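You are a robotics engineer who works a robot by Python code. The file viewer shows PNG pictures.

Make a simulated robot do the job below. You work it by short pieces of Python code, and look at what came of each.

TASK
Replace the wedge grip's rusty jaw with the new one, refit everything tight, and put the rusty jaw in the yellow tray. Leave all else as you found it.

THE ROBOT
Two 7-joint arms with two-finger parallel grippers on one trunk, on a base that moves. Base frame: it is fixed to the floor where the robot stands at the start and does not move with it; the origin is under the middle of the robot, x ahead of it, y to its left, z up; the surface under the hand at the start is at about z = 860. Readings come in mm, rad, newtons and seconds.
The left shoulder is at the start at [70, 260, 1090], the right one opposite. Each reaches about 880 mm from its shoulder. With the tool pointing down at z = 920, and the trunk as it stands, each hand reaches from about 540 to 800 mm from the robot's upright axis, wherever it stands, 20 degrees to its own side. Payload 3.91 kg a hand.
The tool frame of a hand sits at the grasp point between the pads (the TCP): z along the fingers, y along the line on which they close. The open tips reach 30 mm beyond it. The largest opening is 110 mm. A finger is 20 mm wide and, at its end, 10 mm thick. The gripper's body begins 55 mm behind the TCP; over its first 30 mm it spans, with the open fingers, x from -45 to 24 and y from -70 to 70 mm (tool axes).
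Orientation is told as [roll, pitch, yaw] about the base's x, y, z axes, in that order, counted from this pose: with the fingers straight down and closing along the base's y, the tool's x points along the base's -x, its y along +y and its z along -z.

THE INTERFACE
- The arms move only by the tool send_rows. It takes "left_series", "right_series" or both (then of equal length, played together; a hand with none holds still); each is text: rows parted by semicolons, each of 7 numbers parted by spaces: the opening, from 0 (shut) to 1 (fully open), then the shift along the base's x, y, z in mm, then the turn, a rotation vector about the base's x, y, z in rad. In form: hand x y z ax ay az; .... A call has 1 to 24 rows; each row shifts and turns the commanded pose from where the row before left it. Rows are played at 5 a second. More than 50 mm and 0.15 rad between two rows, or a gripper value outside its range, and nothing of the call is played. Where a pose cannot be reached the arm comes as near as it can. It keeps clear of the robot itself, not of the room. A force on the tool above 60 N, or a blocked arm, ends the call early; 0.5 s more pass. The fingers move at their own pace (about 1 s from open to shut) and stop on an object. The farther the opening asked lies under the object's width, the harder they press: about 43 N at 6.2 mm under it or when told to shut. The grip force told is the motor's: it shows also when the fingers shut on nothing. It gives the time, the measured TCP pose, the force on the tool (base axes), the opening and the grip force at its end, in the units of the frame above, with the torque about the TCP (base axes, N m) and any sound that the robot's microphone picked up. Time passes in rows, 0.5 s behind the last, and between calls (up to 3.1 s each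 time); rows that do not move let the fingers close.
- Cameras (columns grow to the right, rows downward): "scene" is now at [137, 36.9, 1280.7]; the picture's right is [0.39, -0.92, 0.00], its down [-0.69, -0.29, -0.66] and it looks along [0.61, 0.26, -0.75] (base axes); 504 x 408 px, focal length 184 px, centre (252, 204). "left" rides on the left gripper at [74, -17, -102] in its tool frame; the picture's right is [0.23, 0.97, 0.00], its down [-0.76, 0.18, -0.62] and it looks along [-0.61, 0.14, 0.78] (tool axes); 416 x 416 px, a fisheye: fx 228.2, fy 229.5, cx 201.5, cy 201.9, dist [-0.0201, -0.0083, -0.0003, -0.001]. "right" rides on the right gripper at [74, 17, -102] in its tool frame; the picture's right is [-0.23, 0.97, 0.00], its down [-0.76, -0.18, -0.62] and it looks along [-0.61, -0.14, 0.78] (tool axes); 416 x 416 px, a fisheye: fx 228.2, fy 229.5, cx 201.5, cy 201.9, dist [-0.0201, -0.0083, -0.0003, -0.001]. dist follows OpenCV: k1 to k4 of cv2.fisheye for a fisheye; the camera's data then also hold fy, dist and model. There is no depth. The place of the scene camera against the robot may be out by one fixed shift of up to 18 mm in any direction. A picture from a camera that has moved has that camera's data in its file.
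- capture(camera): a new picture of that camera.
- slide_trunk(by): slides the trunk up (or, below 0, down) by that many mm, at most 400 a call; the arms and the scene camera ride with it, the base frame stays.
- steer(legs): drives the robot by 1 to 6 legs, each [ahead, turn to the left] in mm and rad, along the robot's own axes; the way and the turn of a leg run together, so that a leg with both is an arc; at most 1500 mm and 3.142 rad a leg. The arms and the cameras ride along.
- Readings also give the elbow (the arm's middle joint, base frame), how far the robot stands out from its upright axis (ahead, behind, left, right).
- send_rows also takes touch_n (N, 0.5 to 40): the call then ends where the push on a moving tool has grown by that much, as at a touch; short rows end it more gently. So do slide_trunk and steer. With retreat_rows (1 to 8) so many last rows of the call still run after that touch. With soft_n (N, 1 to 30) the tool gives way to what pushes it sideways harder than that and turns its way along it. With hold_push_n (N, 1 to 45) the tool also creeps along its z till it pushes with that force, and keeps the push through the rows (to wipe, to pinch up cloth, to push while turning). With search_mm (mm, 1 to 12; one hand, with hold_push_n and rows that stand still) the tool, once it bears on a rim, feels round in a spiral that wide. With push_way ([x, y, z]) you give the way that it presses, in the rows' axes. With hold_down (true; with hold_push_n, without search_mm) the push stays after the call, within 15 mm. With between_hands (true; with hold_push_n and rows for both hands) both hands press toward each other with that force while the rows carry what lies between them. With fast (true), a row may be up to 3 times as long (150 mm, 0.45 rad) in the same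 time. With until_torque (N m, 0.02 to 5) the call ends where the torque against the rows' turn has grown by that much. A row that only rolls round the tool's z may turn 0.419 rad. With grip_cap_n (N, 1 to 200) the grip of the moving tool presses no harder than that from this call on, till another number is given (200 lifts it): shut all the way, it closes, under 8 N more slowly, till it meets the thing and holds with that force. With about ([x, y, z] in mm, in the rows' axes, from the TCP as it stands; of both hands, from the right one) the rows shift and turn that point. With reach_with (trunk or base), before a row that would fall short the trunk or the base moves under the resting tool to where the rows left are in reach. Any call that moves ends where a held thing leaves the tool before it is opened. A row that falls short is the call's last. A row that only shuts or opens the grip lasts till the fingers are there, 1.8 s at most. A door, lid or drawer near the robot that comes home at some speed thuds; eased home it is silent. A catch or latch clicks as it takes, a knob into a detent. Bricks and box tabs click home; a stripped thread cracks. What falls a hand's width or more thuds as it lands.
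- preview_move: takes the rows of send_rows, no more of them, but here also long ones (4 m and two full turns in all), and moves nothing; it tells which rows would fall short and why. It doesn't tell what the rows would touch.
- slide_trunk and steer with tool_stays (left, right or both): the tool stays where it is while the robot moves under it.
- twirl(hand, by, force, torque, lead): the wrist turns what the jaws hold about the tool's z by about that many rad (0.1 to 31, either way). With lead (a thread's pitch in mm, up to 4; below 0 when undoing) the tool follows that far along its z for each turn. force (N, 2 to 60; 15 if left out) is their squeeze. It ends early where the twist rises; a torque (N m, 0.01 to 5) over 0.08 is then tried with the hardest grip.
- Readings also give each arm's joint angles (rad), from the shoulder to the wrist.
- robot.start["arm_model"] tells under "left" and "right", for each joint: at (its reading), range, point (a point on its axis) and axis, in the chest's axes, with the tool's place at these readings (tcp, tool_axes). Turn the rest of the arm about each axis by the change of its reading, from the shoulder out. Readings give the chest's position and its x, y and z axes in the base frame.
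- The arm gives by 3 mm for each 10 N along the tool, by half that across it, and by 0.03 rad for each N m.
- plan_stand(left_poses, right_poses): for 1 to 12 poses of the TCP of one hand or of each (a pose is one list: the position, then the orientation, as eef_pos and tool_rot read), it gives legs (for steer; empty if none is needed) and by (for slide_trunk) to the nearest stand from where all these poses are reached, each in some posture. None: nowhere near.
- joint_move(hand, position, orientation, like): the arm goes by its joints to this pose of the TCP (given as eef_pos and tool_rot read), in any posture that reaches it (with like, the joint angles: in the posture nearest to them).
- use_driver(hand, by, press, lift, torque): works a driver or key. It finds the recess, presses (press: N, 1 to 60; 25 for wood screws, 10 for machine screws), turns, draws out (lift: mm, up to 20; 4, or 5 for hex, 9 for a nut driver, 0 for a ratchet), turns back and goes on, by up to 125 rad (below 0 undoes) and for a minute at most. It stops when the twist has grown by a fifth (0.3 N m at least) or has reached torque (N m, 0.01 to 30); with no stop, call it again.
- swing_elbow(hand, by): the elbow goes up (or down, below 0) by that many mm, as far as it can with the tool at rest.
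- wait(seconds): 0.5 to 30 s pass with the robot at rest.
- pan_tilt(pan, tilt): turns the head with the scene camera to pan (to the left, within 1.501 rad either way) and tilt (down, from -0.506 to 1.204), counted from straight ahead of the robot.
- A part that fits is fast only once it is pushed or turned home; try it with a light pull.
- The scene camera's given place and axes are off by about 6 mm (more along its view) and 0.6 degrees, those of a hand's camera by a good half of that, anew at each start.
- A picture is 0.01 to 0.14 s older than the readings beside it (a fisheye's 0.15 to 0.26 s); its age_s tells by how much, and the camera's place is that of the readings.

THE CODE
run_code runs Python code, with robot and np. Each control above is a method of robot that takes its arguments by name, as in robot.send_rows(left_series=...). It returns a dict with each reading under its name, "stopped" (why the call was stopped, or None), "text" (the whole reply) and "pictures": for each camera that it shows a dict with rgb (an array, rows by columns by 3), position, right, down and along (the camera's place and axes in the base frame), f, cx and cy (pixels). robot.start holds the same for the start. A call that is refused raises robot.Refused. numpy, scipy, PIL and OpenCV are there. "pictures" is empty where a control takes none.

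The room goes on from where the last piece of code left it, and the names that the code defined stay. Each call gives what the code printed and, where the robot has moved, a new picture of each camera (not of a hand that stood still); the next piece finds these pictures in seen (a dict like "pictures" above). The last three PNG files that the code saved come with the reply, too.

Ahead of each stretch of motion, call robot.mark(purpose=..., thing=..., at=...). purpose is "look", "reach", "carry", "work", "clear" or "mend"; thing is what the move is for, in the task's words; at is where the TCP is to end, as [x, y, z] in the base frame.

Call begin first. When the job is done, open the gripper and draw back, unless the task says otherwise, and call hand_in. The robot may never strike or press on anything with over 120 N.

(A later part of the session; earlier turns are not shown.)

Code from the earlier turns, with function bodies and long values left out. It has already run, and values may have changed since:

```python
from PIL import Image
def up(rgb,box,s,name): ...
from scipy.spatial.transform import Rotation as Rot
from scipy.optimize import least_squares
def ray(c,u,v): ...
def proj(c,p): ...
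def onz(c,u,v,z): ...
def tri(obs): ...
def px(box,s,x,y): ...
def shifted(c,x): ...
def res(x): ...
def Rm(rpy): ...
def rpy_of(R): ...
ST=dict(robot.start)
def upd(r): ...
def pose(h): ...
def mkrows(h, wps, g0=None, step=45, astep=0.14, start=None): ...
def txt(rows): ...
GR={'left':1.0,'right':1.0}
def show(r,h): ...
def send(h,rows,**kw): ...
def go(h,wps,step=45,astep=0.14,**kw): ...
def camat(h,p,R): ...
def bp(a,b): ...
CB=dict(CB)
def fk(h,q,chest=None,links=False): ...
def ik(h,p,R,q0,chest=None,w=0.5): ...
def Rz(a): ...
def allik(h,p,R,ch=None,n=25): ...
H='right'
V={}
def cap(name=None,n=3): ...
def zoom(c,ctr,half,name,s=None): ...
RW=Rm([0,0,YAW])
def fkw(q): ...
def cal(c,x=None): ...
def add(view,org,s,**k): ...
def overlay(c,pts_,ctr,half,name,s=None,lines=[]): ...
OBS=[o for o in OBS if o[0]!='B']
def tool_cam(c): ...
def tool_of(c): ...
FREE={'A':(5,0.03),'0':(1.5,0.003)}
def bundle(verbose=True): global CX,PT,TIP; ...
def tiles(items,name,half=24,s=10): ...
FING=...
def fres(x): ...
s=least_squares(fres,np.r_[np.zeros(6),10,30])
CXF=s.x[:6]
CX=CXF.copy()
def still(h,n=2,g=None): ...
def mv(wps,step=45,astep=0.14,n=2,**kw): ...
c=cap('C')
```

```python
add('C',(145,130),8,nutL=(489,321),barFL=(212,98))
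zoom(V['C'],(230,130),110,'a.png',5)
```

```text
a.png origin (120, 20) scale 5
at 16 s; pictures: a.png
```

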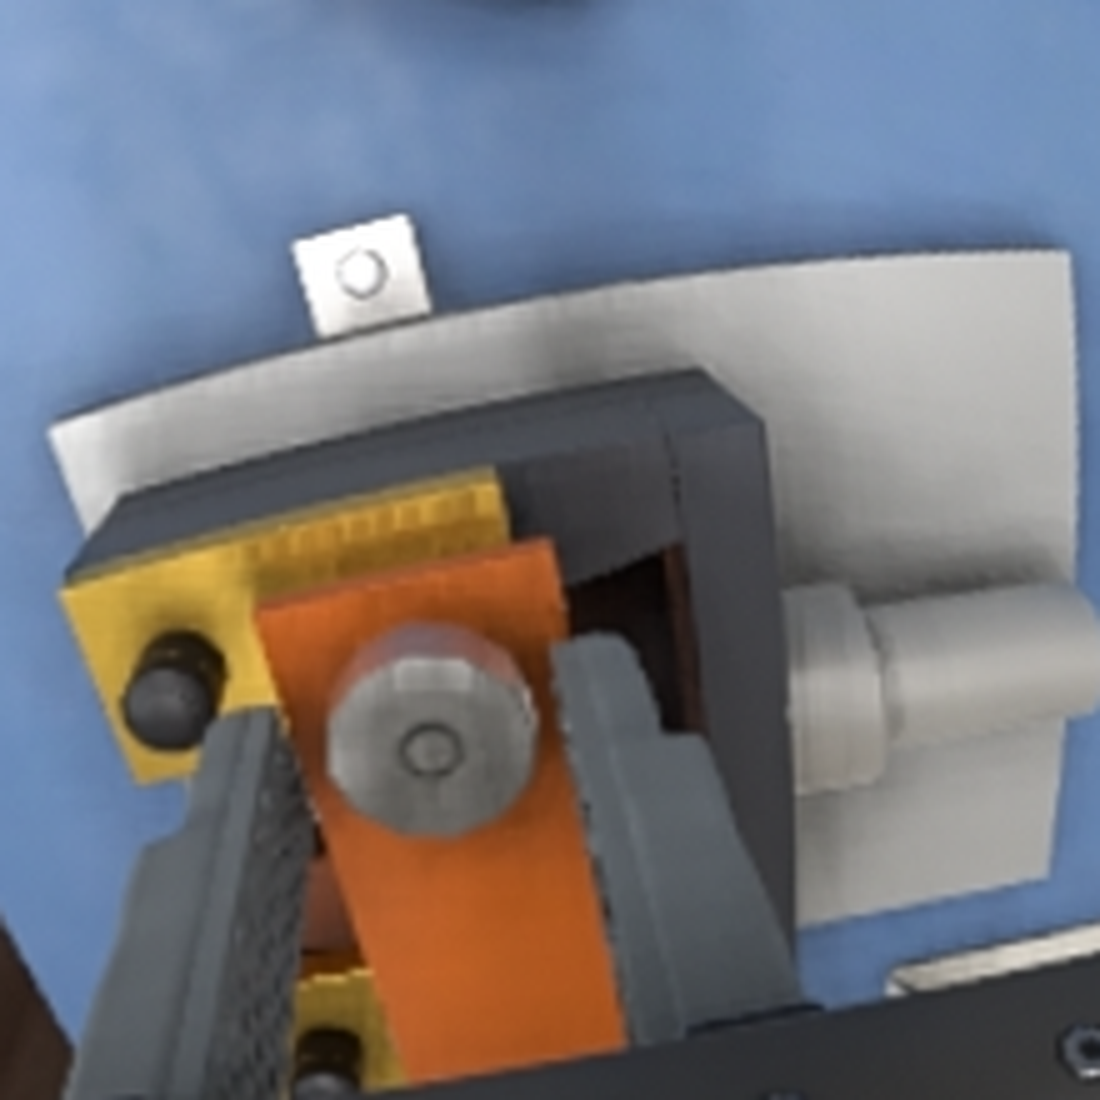

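```python
add('C',(120,20),5,plateFL=(47,428),plateBL=(1069,250),plateBR=(1049,877),tab=(361,273),tabF=(291,241),tabB=(407,212),yLFO=(60,594),yLFI=(138,786),barBL=(554,545),bodyBL=(766,420))
add('0',(256,50),6,plateBR=(220,903),plateBL=(680,780))
FING+=[('C',(1,-18),px((145,130),8,240,250)),('C',(1,18),px((145,130),8,681,152))]
PRI={}
def bundle(verbose=True):
    global CX,PT,TIP
    names=sorted({n for _,n,_ in OBS if sum(1 for o in OBS if o[1]==n)>1})
    views=sorted({o[0] for o in OBS}); nv=len(views)
    X0=[tri([(V[v],*uv) for v,m,uv in OBS if m==n])[0] for n in names]
    def res(x):
        D=x[8:8+6*nv].reshape(-1,6); o=[]
        for i,v in enumerate(views):
            V[v]['dp']=D[i]; sp,sr=FREE.get(v,(0.4,0.0015)); o+=[D[i,:3]/sp,D[i,3:]/sr]
        C={v:cal(V[v],x) for v in set(views)|{f[0] for f in FING}}; X=x[8+6*nv:].reshape(-1,3)
        for v,n,uv in OBS:
            if n in names: o.append((proj(C[v],X[names.index(n)])-uv)/0.4)
        for v,(sx,y),uv in FING:
            p,R=tool_of(V[v]); o.append((proj(C[v],p+R@np.array([x[6]*sx,y,x[7]]))-uv)/0.4)
        for (n,ax),(val,sg) in PRI.items(): o.append([(X[names.index(n)][ax]-val)/sg])
        o+= [x[:3]/2.5,x[3:6]/0.005,[(x[6]-10)/2,(x[7]-30)/0.5]]
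        return np.concatenate(o)
    s=least_squares(res,np.concatenate([np.zeros(6),[10,30],np.zeros(6*nv),np.ravel(X0)]),loss='soft_l1',x_scale='jac',max_nfev=25); res(s.x)
    CX=s.x[:6]; PT=dict(zip(names,s.x[8+6*nv:].reshape(-1,3))); TIP=s.x[6:8]
    sd=np.sqrt(np.diag(np.linalg.inv(s.jac.T@s.jac)))
    print('mount',CX[:3],CX[3:]*57.3,'tip',s.x[6:8],'sd',sd[:3],'rms',np.sqrt(np.mean(s.fun**2)))
    for v in views: print(v,V[v]['dp'][:3],V[v]['dp'][3:]*57.3)
    if verbose:
        for i,n in enumerate(names): print(n,PT[n],sd[8+6*nv+3*i:11+6*nv+3*i])
    for v,n,uv in OBS:
        if n in PT:
            e_=proj(cal(V[v]),PT[n])-uv
            if np.abs(e_).max()>0.7: print('res',v,n,e_)
    return s
s=bundle()
```

```text
mount [ 0.11 -1.9  -1.39] [0.14 0.05 0.04] tip [ 9.49 30.05] sd [0.61 0.57 0.72] rms 0.5703770551166287
0 [ 0.1  -0.19 -0.53] [-0.02  0.03 -0.01]
A [-1.33 -0.5   0.36] [ 0.18 -0.18  0.05]
B2 [ 0.45  0.2  -0.1 ] [ 0.03 -0.02  0.01]
C [-0.44 -0.18  0.14] [-0.03  0.01 -0.01]
barBL [508.49 221.09 946.93] [0.58 0.63 1.63]
barBR [517.17  93.15 950.18] [0.85 1.03 1.42]
barFL [466.99 217.76 947.05] [0.62 0.6  1.35]
barFR [475.57  90.8  949.18] [0.77 1.04 1.36]
bodyBL [548.57 225.54 910.15] [0.71 0.62 1.73]
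nutL [488.63 201.65 963.87] [0.55 0.65 1.24]
nutR [495.34 109.97 964.03] [0.64 0.96 1.15]
plateBL [633.52 251.49 866.09] [1.44 0.83 2.43]
plateBR [647.21  82.93 864.94] [1.33 1.25 2.07]
plateFL [416.67 234.78 866.74] [0.9  0.69 1.78]
plateFR [429.09  66.14 866.75] [0.96 1.22 2.11]
tab [484.41 252.2  861.64] [0.7  0.66 2.69]
tabB [495.37 262.87 860.82] [0.71 0.68 2.93]
tabF [472.11 260.97 860.6 ] [0.75 0.68 2.71]
yLFI [432.48 177.24 919.19] [0.71 0.76 1.34]
yLFO [429.88 216.83 920.12] [0.73 0.64 1.41]
yRFI [436.41 125.72 921.11] [0.76 0.96 1.5 ]
yRFO [439.44  85.97 920.01] [0.78 1.08 1.35]
res A barBL [ 0.12 -1.  ]
at 16 s; pictures: none, as the robot has not moved
```

```python
g=0.31
rows=[[g,0.2,0.9,-3,0,0,0],[g,0,0,-2,0,0,0]]+[[g,0,0,-1,0,0,0]]*9+[[g,0,0,2.5,0,0,0]]
r=send(H,rows,touch_n=3,retreat_rows=1); print(r['text'])
```

```text
right t 17.6 stop None pos [487.0, 203.8, 985.1] rot [0.003, 0.0, -1.497] F [-0.2, 0.1, -0.1] T [0.0, -0.03, -0.01] gap 34.2 gf 0.0 {}
t: 17.6
left_eef_pos: [180.6, 606.6, 1280.2]
left_tool_rot: [0.0, 0.001, 0.522]
left_wrist_force: [0.3, 0.0, 0.3]
left_wrist_torque: [0.0, 0.01, -0.01]
left_finger_gap: 110.1
left_grip_force: 0.0
left_joint angles: [-0.333, 2.559, 0.426, 1.637, -1.354, 0.897, 2.136]
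left_elbow: [-50.8, 501.1, 1526.6]
right_eef_pos: [487.0, 203.8, 985.1]
right_tool_rot: [0.003, 0.0, -1.497]
right_wrist_force: [-0.2, 0.1, -0.1]
right_wrist_torque: [0.0, -0.03, -0.01]
right_finger_gap: 34.2
right_grip_force: 0.0
right_joint angles: [1.876, 0.108, -2.007, 1.639, -1.15, 0.276, -1.173]
right_elbow: [513.4, -23.1, 1333.1]
right joints allow a turn about the tool's z of: [4.189, -2.094]
a touch in row 5; it went on from row 12
trunk travel left (down, up): [-741.0, 199.0]
robot x, y, heading: [2.6, -1.0, 0.519]
stands out: [595.0, 284.0, 539.0, 340.0]
chest position: [0.1, 0.5, 1231.0]
chest axes: [[0.8676, 0.4973, -0.0002], [-0.4973, 0.8676, -0.0002], [0.0001, 0.0003, 1.0]]
head pan, tilt: [-0.248, 0.949]
at 18 s; pictures: scene, right
```

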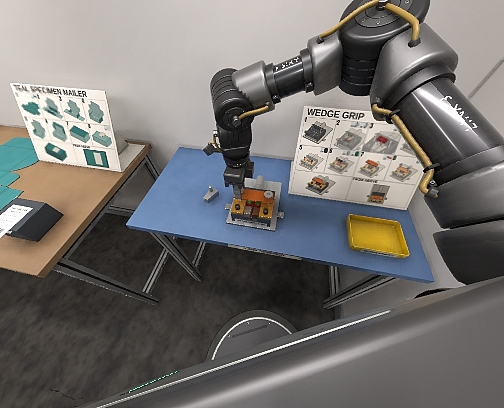

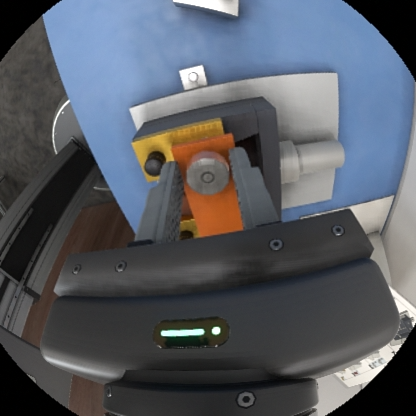

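```python
def rest(name=None,s=0.5):
    r=upd(robot.wait(seconds=s)); show(r,H); c=cap(name); print('cam-tool',tool_cam(c)[0],'fk',fkw(ST['right_joint angles'])[0]); return c
c=rest('D')
overlay(c,[PT['nutL'],PT['barFL'],PT['barBL'],PT['yLFI']],(205,180),60,'a.png')
```

```text
right t 18.1 stop None pos [487.0, 203.8, 985.2] rot [0.003, 0.0, -1.497] F [0.4, 0.1, -0.6] T [0.05, -0.02, -0.02] gap 34.2 gf 0.1 {'left_mean force': [-0.19, -0.33, 0.09], 'right_mean force': [0.43, 0.16, -0.16]}
cam-tool [486.87 204.49 984.91] fk [485.78 203.66 985.23]
a.png origin (145, 120) scale 8
at 18 s; pictures: scene, a.png
```

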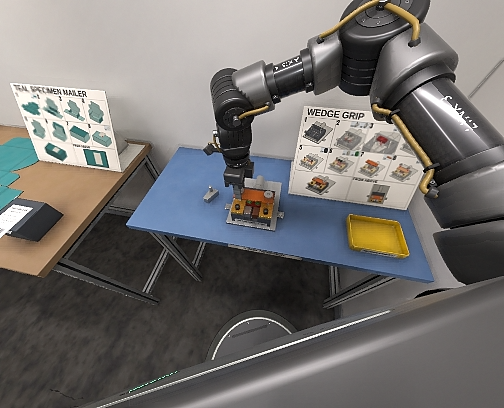

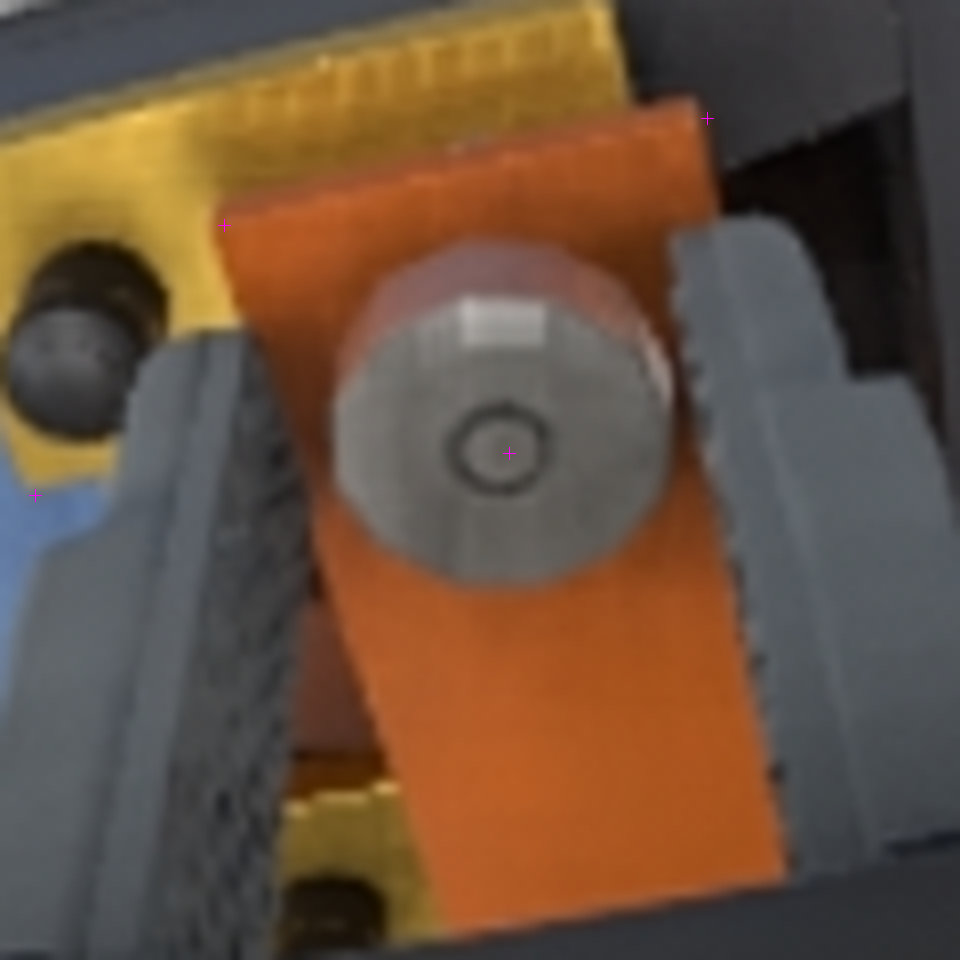

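```python
robot.mark(purpose='work',thing='left thumb nut',at=[488.4,201.6,983.5])
r=send(H,[[0.31,1.0,-2.0,-1.5,0,0,0],[0.0,0,0,0,0,0,0]]+still(H,3,0.0))
c=cap('E'); print(tool_cam(c)[0])
overlay(c,[PT['nutL']],(205,180),60,'a.png')
```

```text
right t 19.4 stop None pos [487.8, 201.0, 983.9] rot [0.004, 0.0, -1.498] F [2.4, 1.4, 0.3] T [0.0, -0.02, -0.01] gap 26.8 gf 43.0 {'left_mean force': [0.15, 0.09, -0.17], 'right_mean force': [1.79, 0.93, 0.2]}
[487.18 202.26 983.41]
a.png origin (145, 120) scale 8
at 19 s; pictures: scene, right, a.png
```

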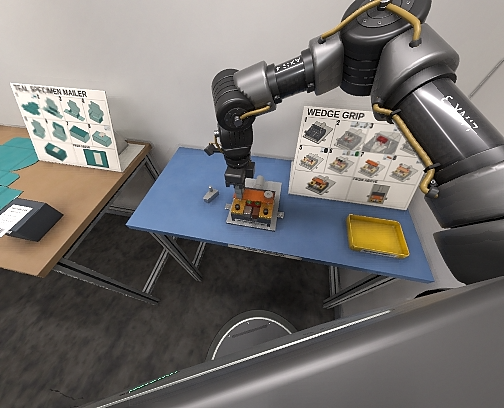

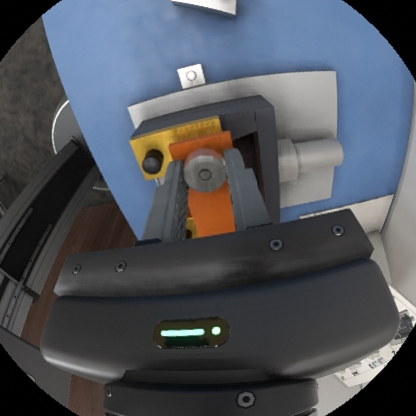

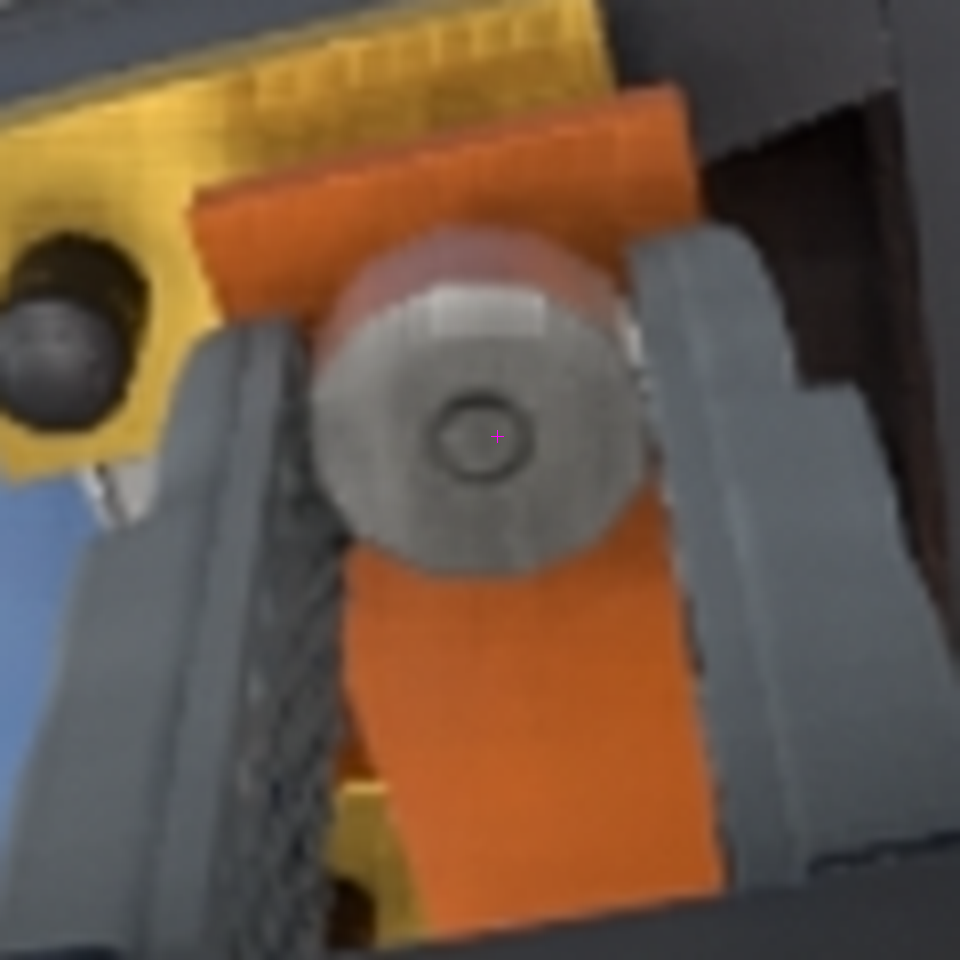

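```python
def twirl(**k):
    r=upd(robot.twirl(hand=H,**k)); show(r,H); GR[H]=r['right_finger_gap']/110
    print([l for l in r['text'].split('\n') if not l.startswith(('left_','right_','t:','trunk','robot x','stands','chest','head'))], r['right_joint angles']); return r
r=twirl(by=-12.5,force=30,torque=1.0,lead=-1.0)
c=rest('F'); overlay(c,[PT['nutL']],(205,180),60,'a.png')
```

```text
right t 75.4 stop None pos [489.3, 203.9, 985.9] rot [0.013, 0.007, -1.573] F [0.0, 0.1, 0.6] T [-0.02, -0.02, -0.02] gap 41.8 gf 0.0 {'left_mean force': [0.17, -0.23, 0.04], 'right_mean force': [-0.05, -0.12, -0.02]}
['fingers rolled: -12.497', 'strokes: 6'] [1.768, 0.145, -1.815, 1.609, -1.346, 0.169, -1.157]
right t 75.9 stop None pos [489.4, 203.9, 985.9] rot [0.013, 0.007, -1.573] F [0.8, 0.2, -0.3] T [-0.02, -0.04, -0.03] gap 41.8 gf 0.2 {'left_mean force': [-0.14, 0.07, 0.2], 'right_mean force': [-0.34, -0.17, -0.16]}
cam-tool [486.94 204.02 985.01] fk [488.43 204.29 986.68]
a.png origin (145, 120) scale 8
at 76 s; pictures: scene, right, a.png
```

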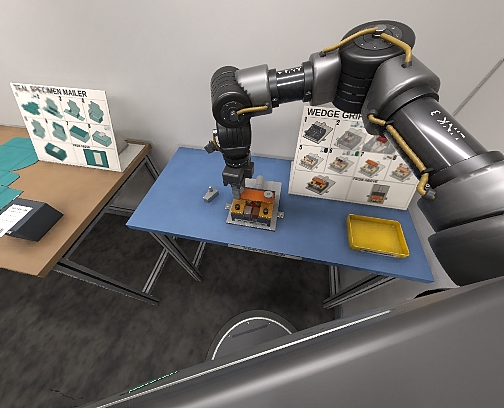

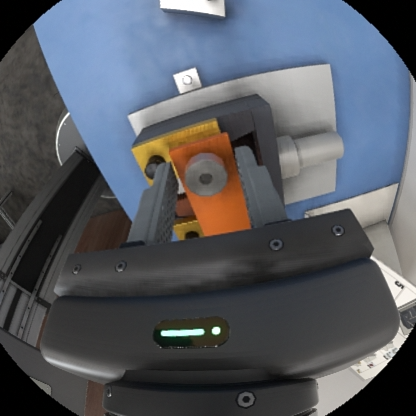

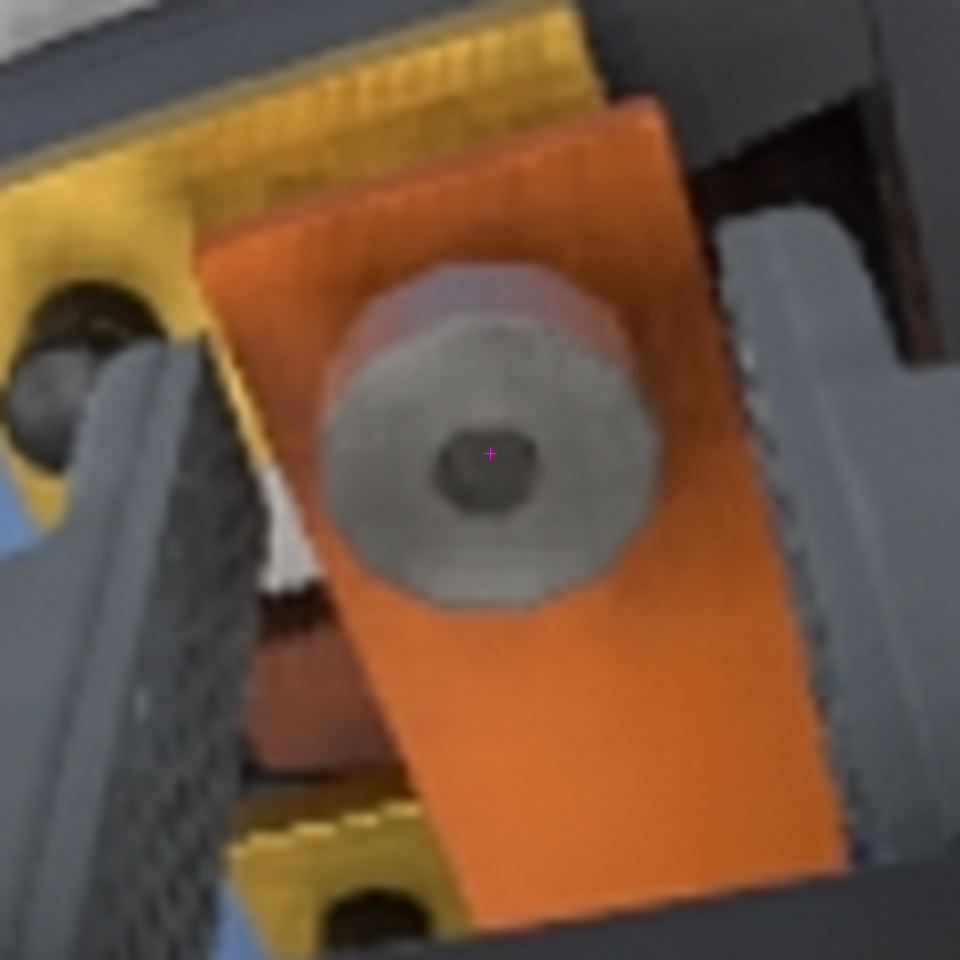

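```python
import time
def roll(a,g):
    n=int(np.ceil(abs(a)/0.41)); return [[g,0,0,0,0,0,-a/n]]*n   # a>0: clockwise from above
def level():
    p,R=pose(H); y=rpy_of(R)[2]; return Rot.from_matrix(Rm([0,0,y])@R.T).as_rotvec()
p,R=pose(H); d=np.array([488.2,201.6,986.2])-p
t0=time.time()
r=send(H,[[0.34,*d,*level()]]+roll(2.8,0.34)+still(H,2,0.34)); print(r['right_joint angles'],[l for l in r['text'].split('\n') if 'allow' in l],time.time()-t0)
c=cap('G'); overlay(c,[PT['nutL']],(205,180),60,'a.png')
```

```text
right t 78.0 stop None pos [487.4, 201.9, 985.3] rot [0.0, 0.004, 1.908] F [0.6, 0.2, -0.1] T [0.0, -0.02, -0.02] gap 37.0 gf 0.1 {'left_mean force': [-0.26, 0.07, -0.39], 'right_mean force': [-0.17, -0.12, -0.1]}
[1.845, 0.126, -1.944, 1.63, -1.22, 0.251, 1.679] ["right joints allow a turn about the tool's z of: [1.396, -4.887]"] 3.6194255352020264
a.png origin (145, 120) scale 8
at 78 s; pictures: scene, right, a.png
```

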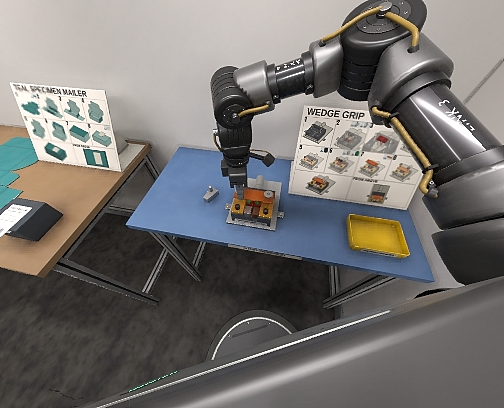

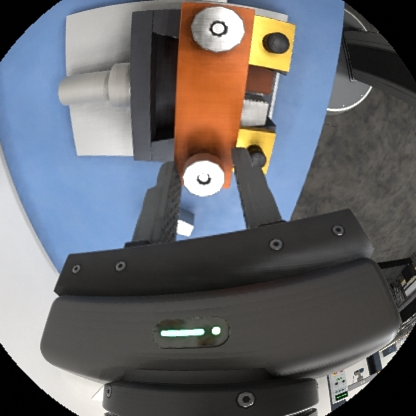

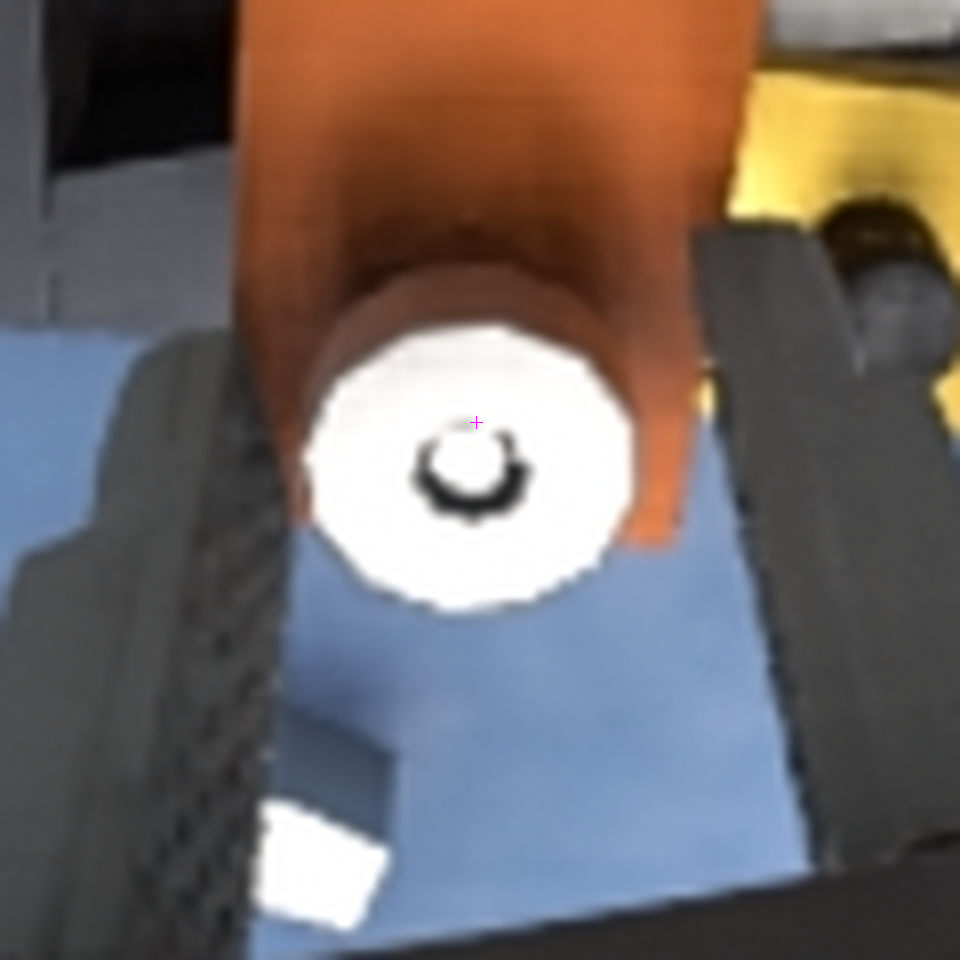

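```python
overlay(V['G'],[PT[k] for k in PT],(180,100),120,'a.png',5)
```

```text
a.png origin (60, -20) scale 5
at 78 s; pictures: a.png
```

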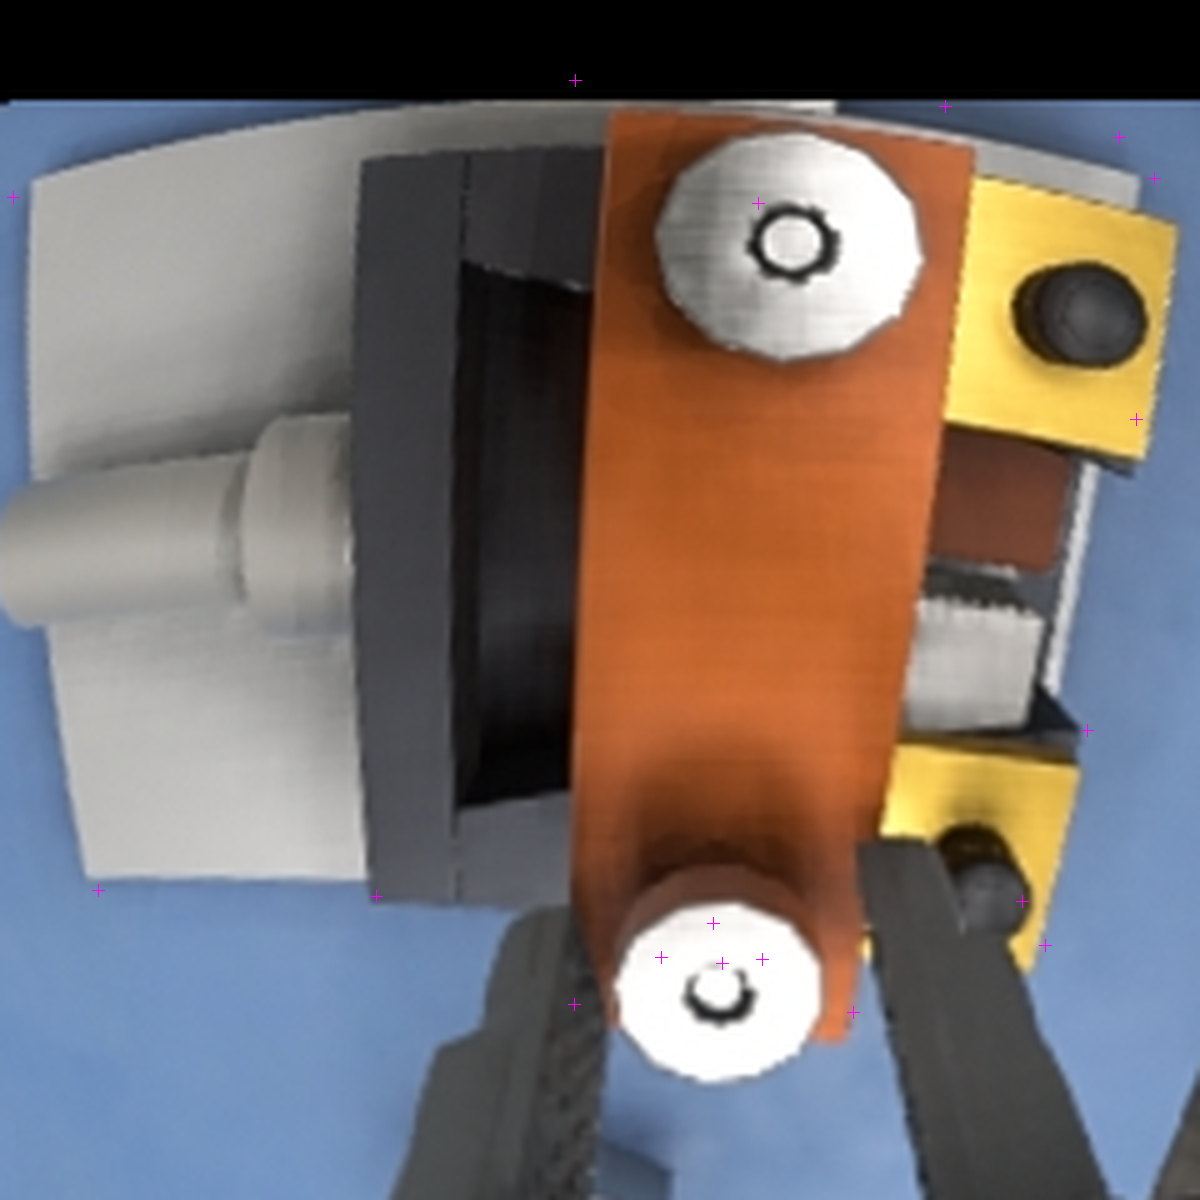

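```python
c=rest('G')
overlay(V['G'],[PT[k] for k in PT],(180,100),120,'a.png',5)
```

```text
right t 78.5 stop None pos [487.3, 202.0, 985.4] rot [0.0, 0.001, 1.913] F [0.2, -0.8, -0.4] T [0.01, 0.02, -0.01] gap 37.0 gf 0.2 {'left_mean force': [-0.32, 0.29, -0.31], 'right_mean force': [0.07, -0.02, 0.25]}
cam-tool [486.63 202.79 985.48] fk [488.2  201.87 987.13]
a.png origin (60, -20) scale 5
at 79 s; pictures: scene, a.png
```

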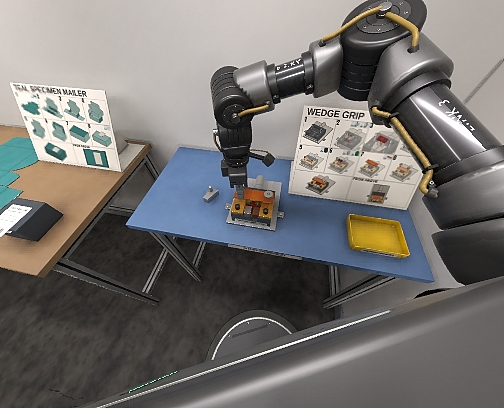

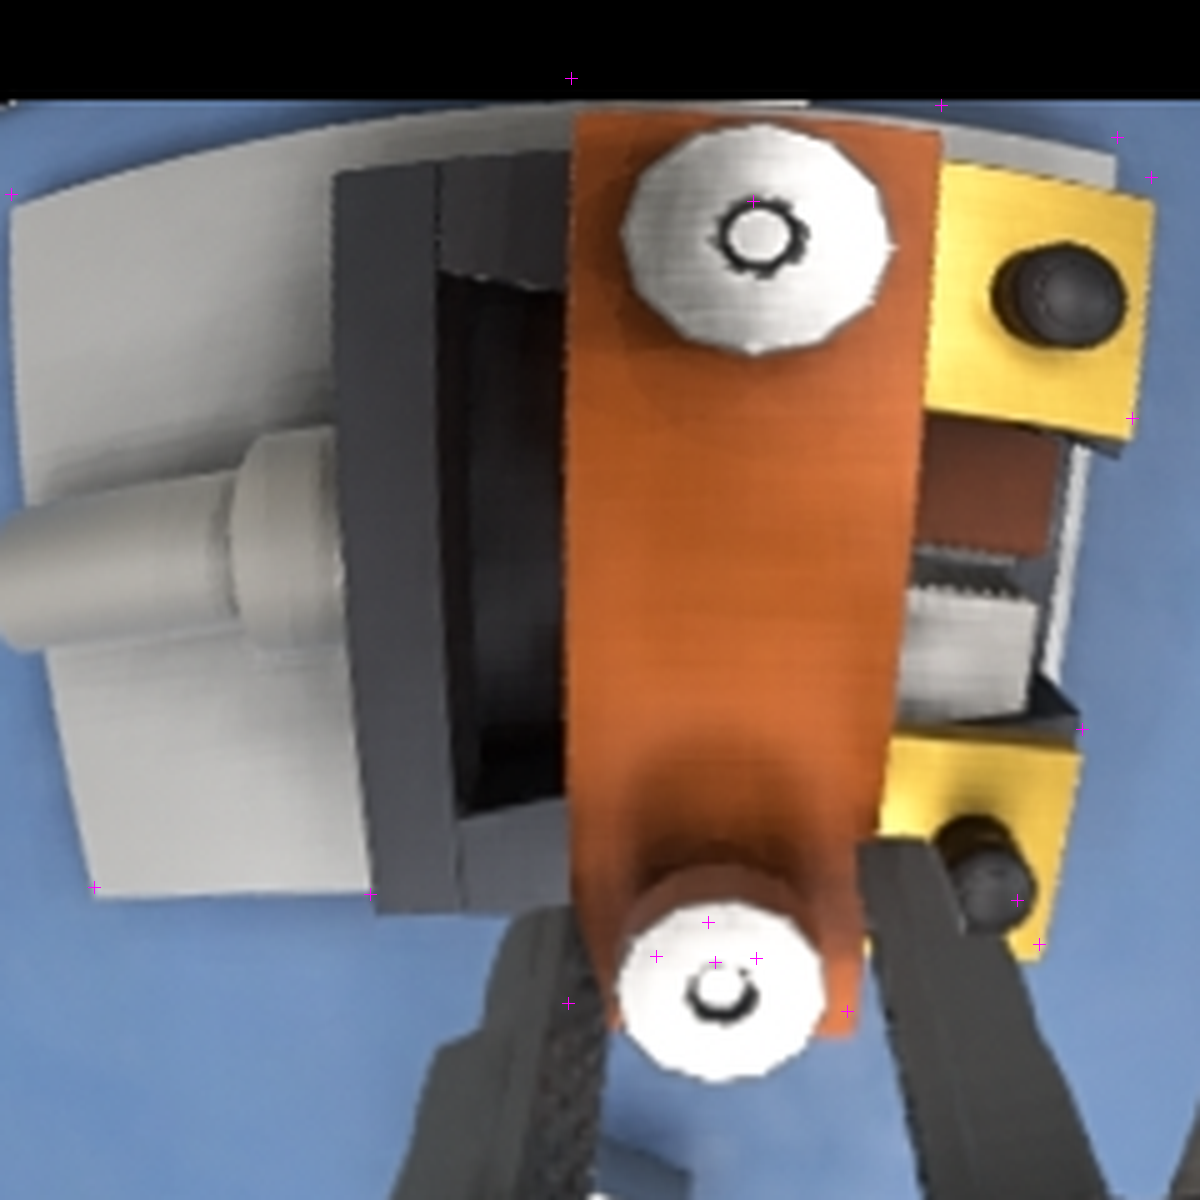

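```python
add('G',(60,-20),5,nutR=(758,236),nutL=(721,986),barBR=(577,114),barFR=(941,131),barFL=(856,1037),plateBR=(12,210),plateBL=(95,898),plateFR=(1116,157),yRFO=(1155,202),yRFI=(1132,440),yLFI=(1081,756),yLFO=(1040,960),bodyBL=(376,913),bodyBR=(333,175))
add('A',(90,-3),5,bodyBR=(398,847))
add('D',(145,120),8,nutL=(499,449),barFL=(217,226),barBL=(697,116),yLFI=(27,490))
FREE['C']=(2.5,0.002)
s=bundle()
```

```text
mount [ 0.14 -2.08 -1.89] [0.08 0.16 0.04] tip [ 9.57 30.06] sd [0.44 0.38 0.66] rms 0.6754266040010052
0 [ 0.93  4.13 -0.94] [-0.07 -0.04 -0.05]
A [-0.58  1.3  -1.11] [ 0.24 -0.18  0.07]
B2 [-0.25  0.46 -0.26] [0.06 0.01 0.  ]
C [-1.2   0.21  0.51] [-0.01 -0.03 -0.  ]
D [ 0.03 -0.09  0.21] [-0.01  0.    0.01]
G [ 0.18 -0.58  0.08] [-0.01  0.02 -0.01]
barBL [507.54 222.47 949.54] [0.35 0.54 1.39]
barBR [516.26  96.89 951.95] [0.56 1.13 1.52]
barFL [466.65 219.28 950.13] [0.4  0.48 1.15]
barFR [475.55  93.91 950.88] [0.47 1.1  1.32]
bodyBL [547.26 226.91 913.02] [0.51 0.51 1.39]
bodyBR [558.62  97.61 908.09] [1.58 1.34 4.11]
nutL [488.01 203.27 966.08] [0.3  0.51 1.03]
nutR [494.72 113.15 966.19] [0.41 0.96 1.17]
plateBL [632.44 252.47 868.17] [1.33 0.78 2.  ]
plateBR [644.93  86.15 868.24] [1.43 1.23 1.94]
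plateFL [417.04 236.2  870.25] [0.71 0.58 1.76]
plateFR [429.34  69.86 868.93] [0.7  1.29 1.86]
tab [483.9  253.38 865.05] [0.45 0.56 2.56]
tabB [494.72 263.93 864.14] [0.47 0.59 2.72]
tabF [471.74 262.06 864.02] [0.5  0.59 2.58]
yLFI [432.73 179.62 922.22] [0.53 0.66 1.33]
yLFO [430.02 218.21 922.66] [0.56 0.55 1.35]
yRFI [436.66 128.37 923.36] [0.57 0.93 1.45]
yRFO [439.39  89.37 922.56] [0.6  1.14 1.41]
res A barBL [ 0.1  -1.02]
res G barBR [-0.13 -0.74]
res G barFL [-1.06 -0.36]
at 79 s; pictures: none, as the robot has not moved
```

```python
FREE['0']=(8,0.005); s=bundle()
p,R=tool_of(V['G']); d=np.r_[PT['nutL'][:2]-p[:2],0.5]; print(d)
r=send(H,[[0.34,*d,0,0,0],[0.0,0,0,0,0,0,0]]+still(H,2,0.0))
r=twirl(by=-25,force=20,torque=0.5,lead=-1.0)
c=rest('H'); overlay(c,[PT['nutL']],(205,180),60,'a.png')
```

```text
mount [ 0.08 -2.14 -1.69] [0.07 0.13 0.02] tip [ 9.52 30.05] sd [0.46 0.39 0.67] rms 0.6311308060969525
0 [ 1.93  6.43 -1.93] [-0.13 -0.04 -0.04]
A [-0.32  1.57 -1.63] [ 0.24 -0.17  0.09]
B2 [-0.25  0.36 -0.35] [0.05 0.01 0.01]
C [-1.17  0.03  0.43] [-0.01 -0.02 -0.01]
D [ 0.06 -0.21  0.27] [-0.01  0.    0.01]
G [ 0.2  -0.11  0.04] [-0.01  0.01 -0.01]
barBL [507.49 222.5  950.17] [0.35 0.46 1.23]
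barBR [516.1   97.87 952.94] [0.56 0.8  1.37]
barFL [466.84 219.31 950.77] [0.39 0.38 0.95]
barFR [475.77  94.86 951.86] [0.5  0.74 1.22]
bodyBL [546.93 226.92 913.96] [0.49 0.44 1.17]
bodyBR [558.09  98.57 909.48] [1.58 1.11 4.06]
nutL [488.07 203.4  966.63] [0.3  0.35 0.85]
nutR [494.76 113.91 966.98] [0.43 0.6  1.02]
plateBL [631.43 252.31 869.51] [1.29 0.78 1.82]
plateBR [643.71  87.29 869.83] [1.38 1.01 1.79]
plateFL [417.6  236.06 871.5 ] [0.67 0.53 1.56]
plateFR [430.01  71.05 870.74] [0.73 0.94 1.7 ]
tab [483.99 253.17 866.38] [0.45 0.55 2.39]
tabB [494.74 263.65 865.48] [0.47 0.59 2.57]
tabF [471.92 261.78 865.34] [0.5  0.58 2.41]
yLFI [433.18 179.89 923.17] [0.49 0.44 1.11]
yLFO [430.49 218.22 923.58] [0.51 0.45 1.13]
yRFI [437.19 129.   924.55] [0.57 0.62 1.28]
yRFO [439.94  90.36 923.83] [0.61 0.77 1.24]
res A barBL [ 0.1  -1.03]
res G barFL [-1.08 -0.4 ]
[0.84 1.2  0.5 ]
right t 79.6 stop None pos [487.7, 203.3, 987.5] rot [0.0, 0.001, 1.913] F [0.0, 0.1, -0.4] T [0.04, -0.02, 0.02] gap 24.8 gf 43.2 {'left_mean force': [0.02, 0.0, -0.45], 'right_mean force': [0.24, -0.17, -0.22]}
right t 150.0 stop None pos [488.7, 204.8, 989.8] rot [0.002, -0.01, -1.316] F [0.1, -0.6, -0.8] T [0.02, 0.03, -0.03] gap 39.7 gf 0.1 {'left_mean force': [-0.05, -0.01, -0.03], 'right_mean force': [-0.25, -0.32, -0.08]}
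['fingers rolled: -15.603', 'strokes: 7'] [1.827, 0.124, -1.906, 1.607, -1.267, 0.244, -1.398]
right t 150.6 stop None pos [488.8, 204.8, 989.8] rot [0.002, -0.01, -1.316] F [0.5, 0.3, 0.0] T [0.02, 0.05, 0.01] gap 39.7 gf 0.0 {'left_mean force': [-0.11, -0.46, -0.3], 'right_mean force': [-0.1, -0.12, -0.27]}
cam-tool [488.44 204.35 988.85] fk [488.7  203.   989.42]
a.png origin (145, 120) scale 8
at 151 s; pictures: scene, right, a.png
```

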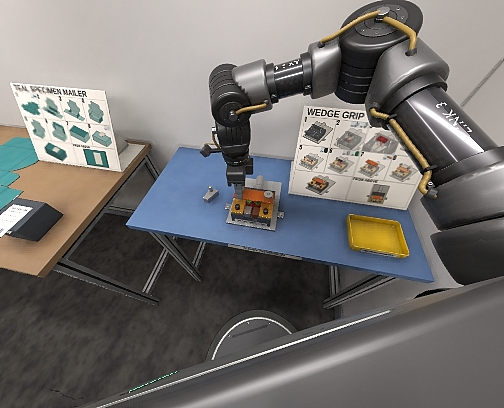

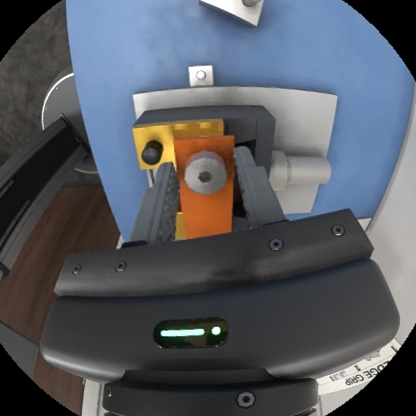

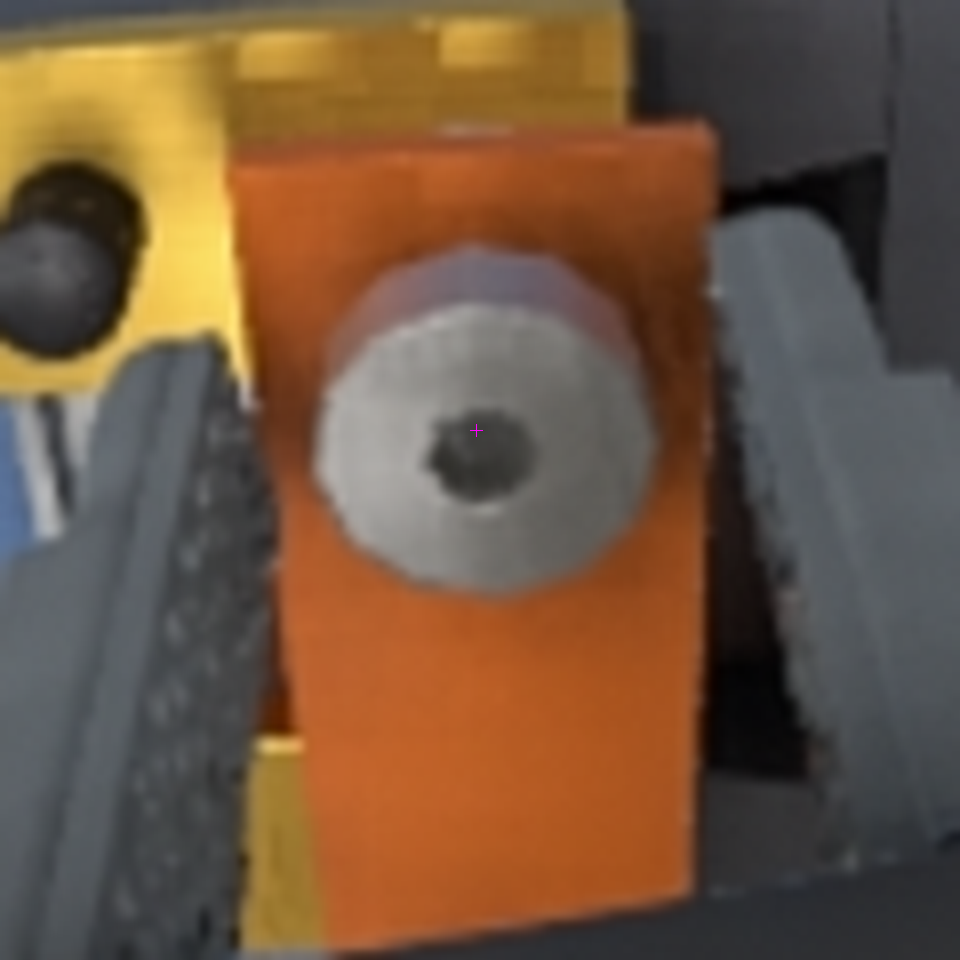

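```python
def q7(): return ST['right_joint angles'][6]
def FM(r): return np.array(r.get('right_mean force',r['right_wrist_force']))
def sendq(rows,**kw):
    r=upd(robot.send_rows(right_series=txt(rows),**kw)); GR[H]=rows[-1][0]; return r
def brief(tag,r): print(tag,'t',r['t'],r['stopped'],'pos',r['right_eef_pos'],r['right_tool_rot'],'F',FM(r),'Tz',r['right_wrist_torque'][2],'gap',r['right_finger_gap'],'q7',q7(),[l for l in r['text'].split('\n') if 'sound' in l or 'touch' in l or 'short' in l or 'torque' in l and not l.startswith(('left_','right_'))])
def undo(gopen,n,first=None,pitch=1.0,pull=2.0):
    for i in range(n):
        pre=[[gopen,0,0,0,0,0,0]] if GR[H]<gopen-0.02 else []
        pre+=[[gopen,*(first if (i==0 and first is not None) else [0,0,-(pull-pitch*5.2/6.283),0,0,0])]]
        a=2.6-q7()
        r=sendq(pre+(roll(a,gopen) if a>0.1 else [])+[[0,0,0,0,0,0,0]]+still(H,2,0)); brief('shut',r)
        if r['stopped'] or np.abs(FM(r)).max()>15: return 'check'
        r=sendq([[0,0,0,pull,0,0,0]]+roll(-5.2,0)+still(H,3,0)); brief(' turn',r)
        if r['stopped'] or np.abs(FM(r)).max()>15: return 'check'
        if FM(r)[2]>-1.5: return 'free?'
    return 'on'
p,R=tool_of(V['H']); d=np.r_[PT['nutL'][:2]-p[:2],-1.0]; print(d)
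GR[H]=0.36
print(undo(0.33,2,first=[*d,*level()]))
```

```text
[-0.58 -1.22 -1.  ]
shut t 154.0 None pos [487.5, 204.0, 988.0] [-0.003, 0.003, 0.967] F [ 0.24 -0.18  0.27] Tz 0.01 gap 25.0 q7 2.616 []
 turn t 157.5 None pos [487.4, 202.7, 990.5] [-0.001, 0.004, -0.114] F [-0.14  0.15 -0.53] Tz 0.0 gap 25.0 q7 -2.45 []
free?
at 158 s; pictures: scene, right
```

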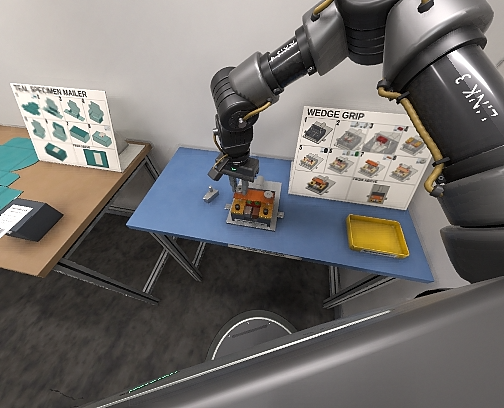

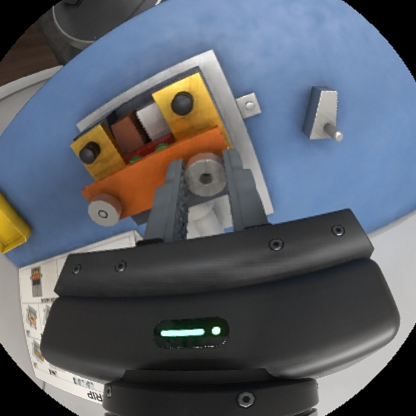

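```python
NUTL_OFF=pose(H)[0].copy()
robot.mark(purpose='carry',thing='left thumb nut',at=[425,295,897])
r=sendq([[0,0,0,1.5,0,0,0]]*3+[[0,0,0,4,0,0,0]]*4,touch_n=6); brief('lift',r)
c=rest('I'); overlay(c,[PT['nutL']],(205,150),80,'a.png')
```

```text
lift t 159.4 None pos [488.6, 203.2, 1012.3] [-0.001, 0.002, -0.116] F [-0.7  0.1 -0.7] Tz -0.02 gap 25.0 q7 -2.452 []
right t 159.9 stop None pos [488.7, 203.2, 1012.0] rot [-0.001, 0.004, -0.116] F [0.3, 0.1, -0.6] T [0.0, -0.04, 0.01] gap 25.0 gf 42.3 {'left_mean force': [0.28, 0.14, -0.22], 'right_mean force': [0.2, 0.03, -0.42]}
cam-tool [ 489.37  203.21 1010.3 ] fk [ 488.62  202.68 1012.66]
a.png origin (125, 70) scale 6
at 160 s; pictures: scene, right, a.png
```

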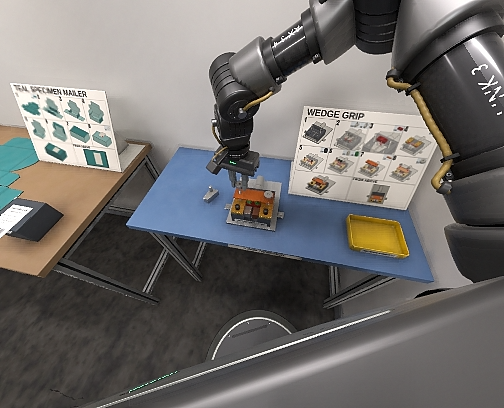

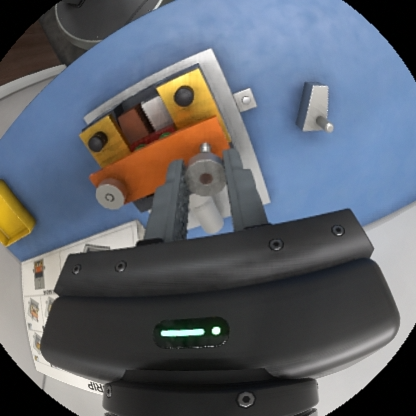

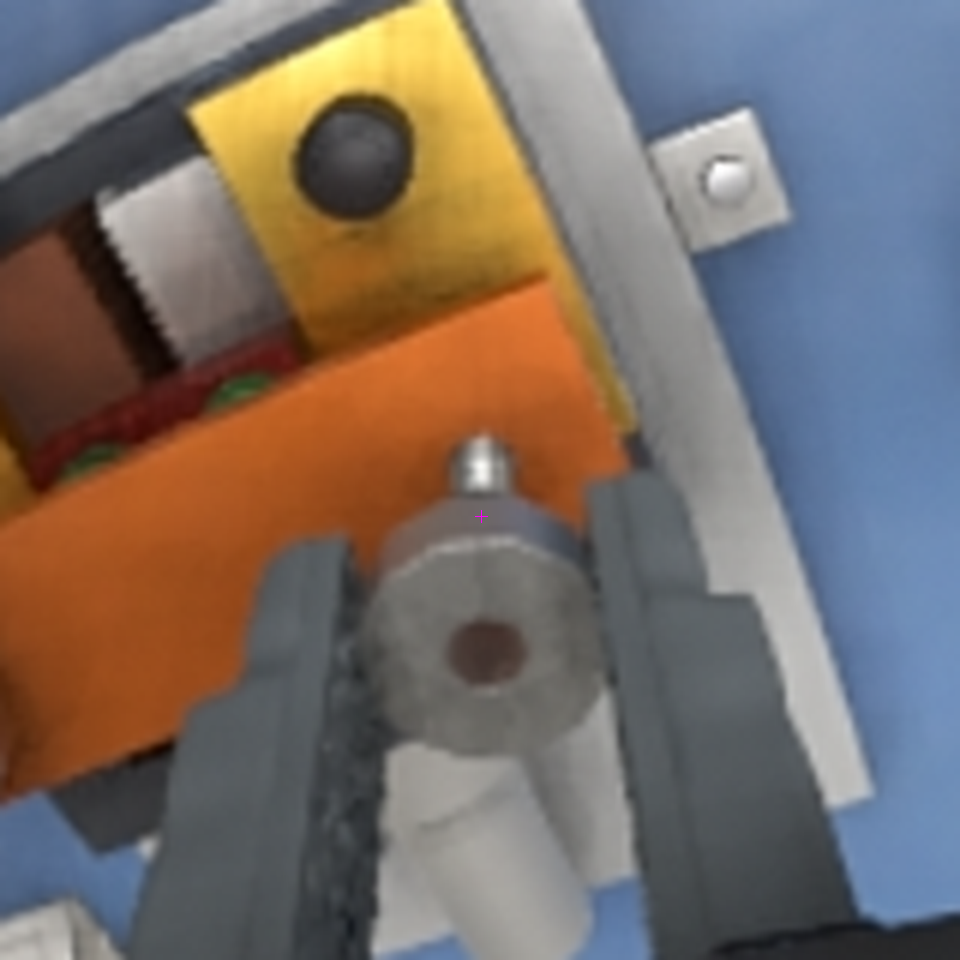

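```python
PARK={}
def mvq(wps,step=45,astep=0.14,**kw):
    r=sendq(mkrows(H,wps,step=step,astep=astep),**kw); brief('mv',r); return r
def touchdown(maxd,stepd=1.5,n=3,pre=[]):
    k=int(np.ceil(maxd/stepd)); r=sendq(pre+[[GR[H],0,0,-stepd,0,0,0]]*k,touch_n=n); brief('touch',r); return r
r=mvq([([452,258,1005],Rm([0,0,-0.75]),0),([425,295,950],Rm([0,0,-1.3]),0),([425,295,915],RW,0,25),([425,295,904],RW,0,12)])
r=touchdown(20)
```

```text
mv t 162.6 None pos [425.2, 295.4, 903.0] [-0.003, -0.004, -1.5] F [-0.3  0.1 -1.1] Tz 0.0 gap 25.0 q7 -1.147 []
touch t 165.2 stopped in row 10 (right hand): the force on the tool changed by as much as was asked; the commanded pose now lies on the row's line, as far along as the tool got pos [424.8, 295.1, 889.4] [-0.004, -0.003, -1.497] F [-0.7  0.4  0.4] Tz -0.03 gap 24.9 q7 -1.154 []
at 165 s; pictures: scene, right
```

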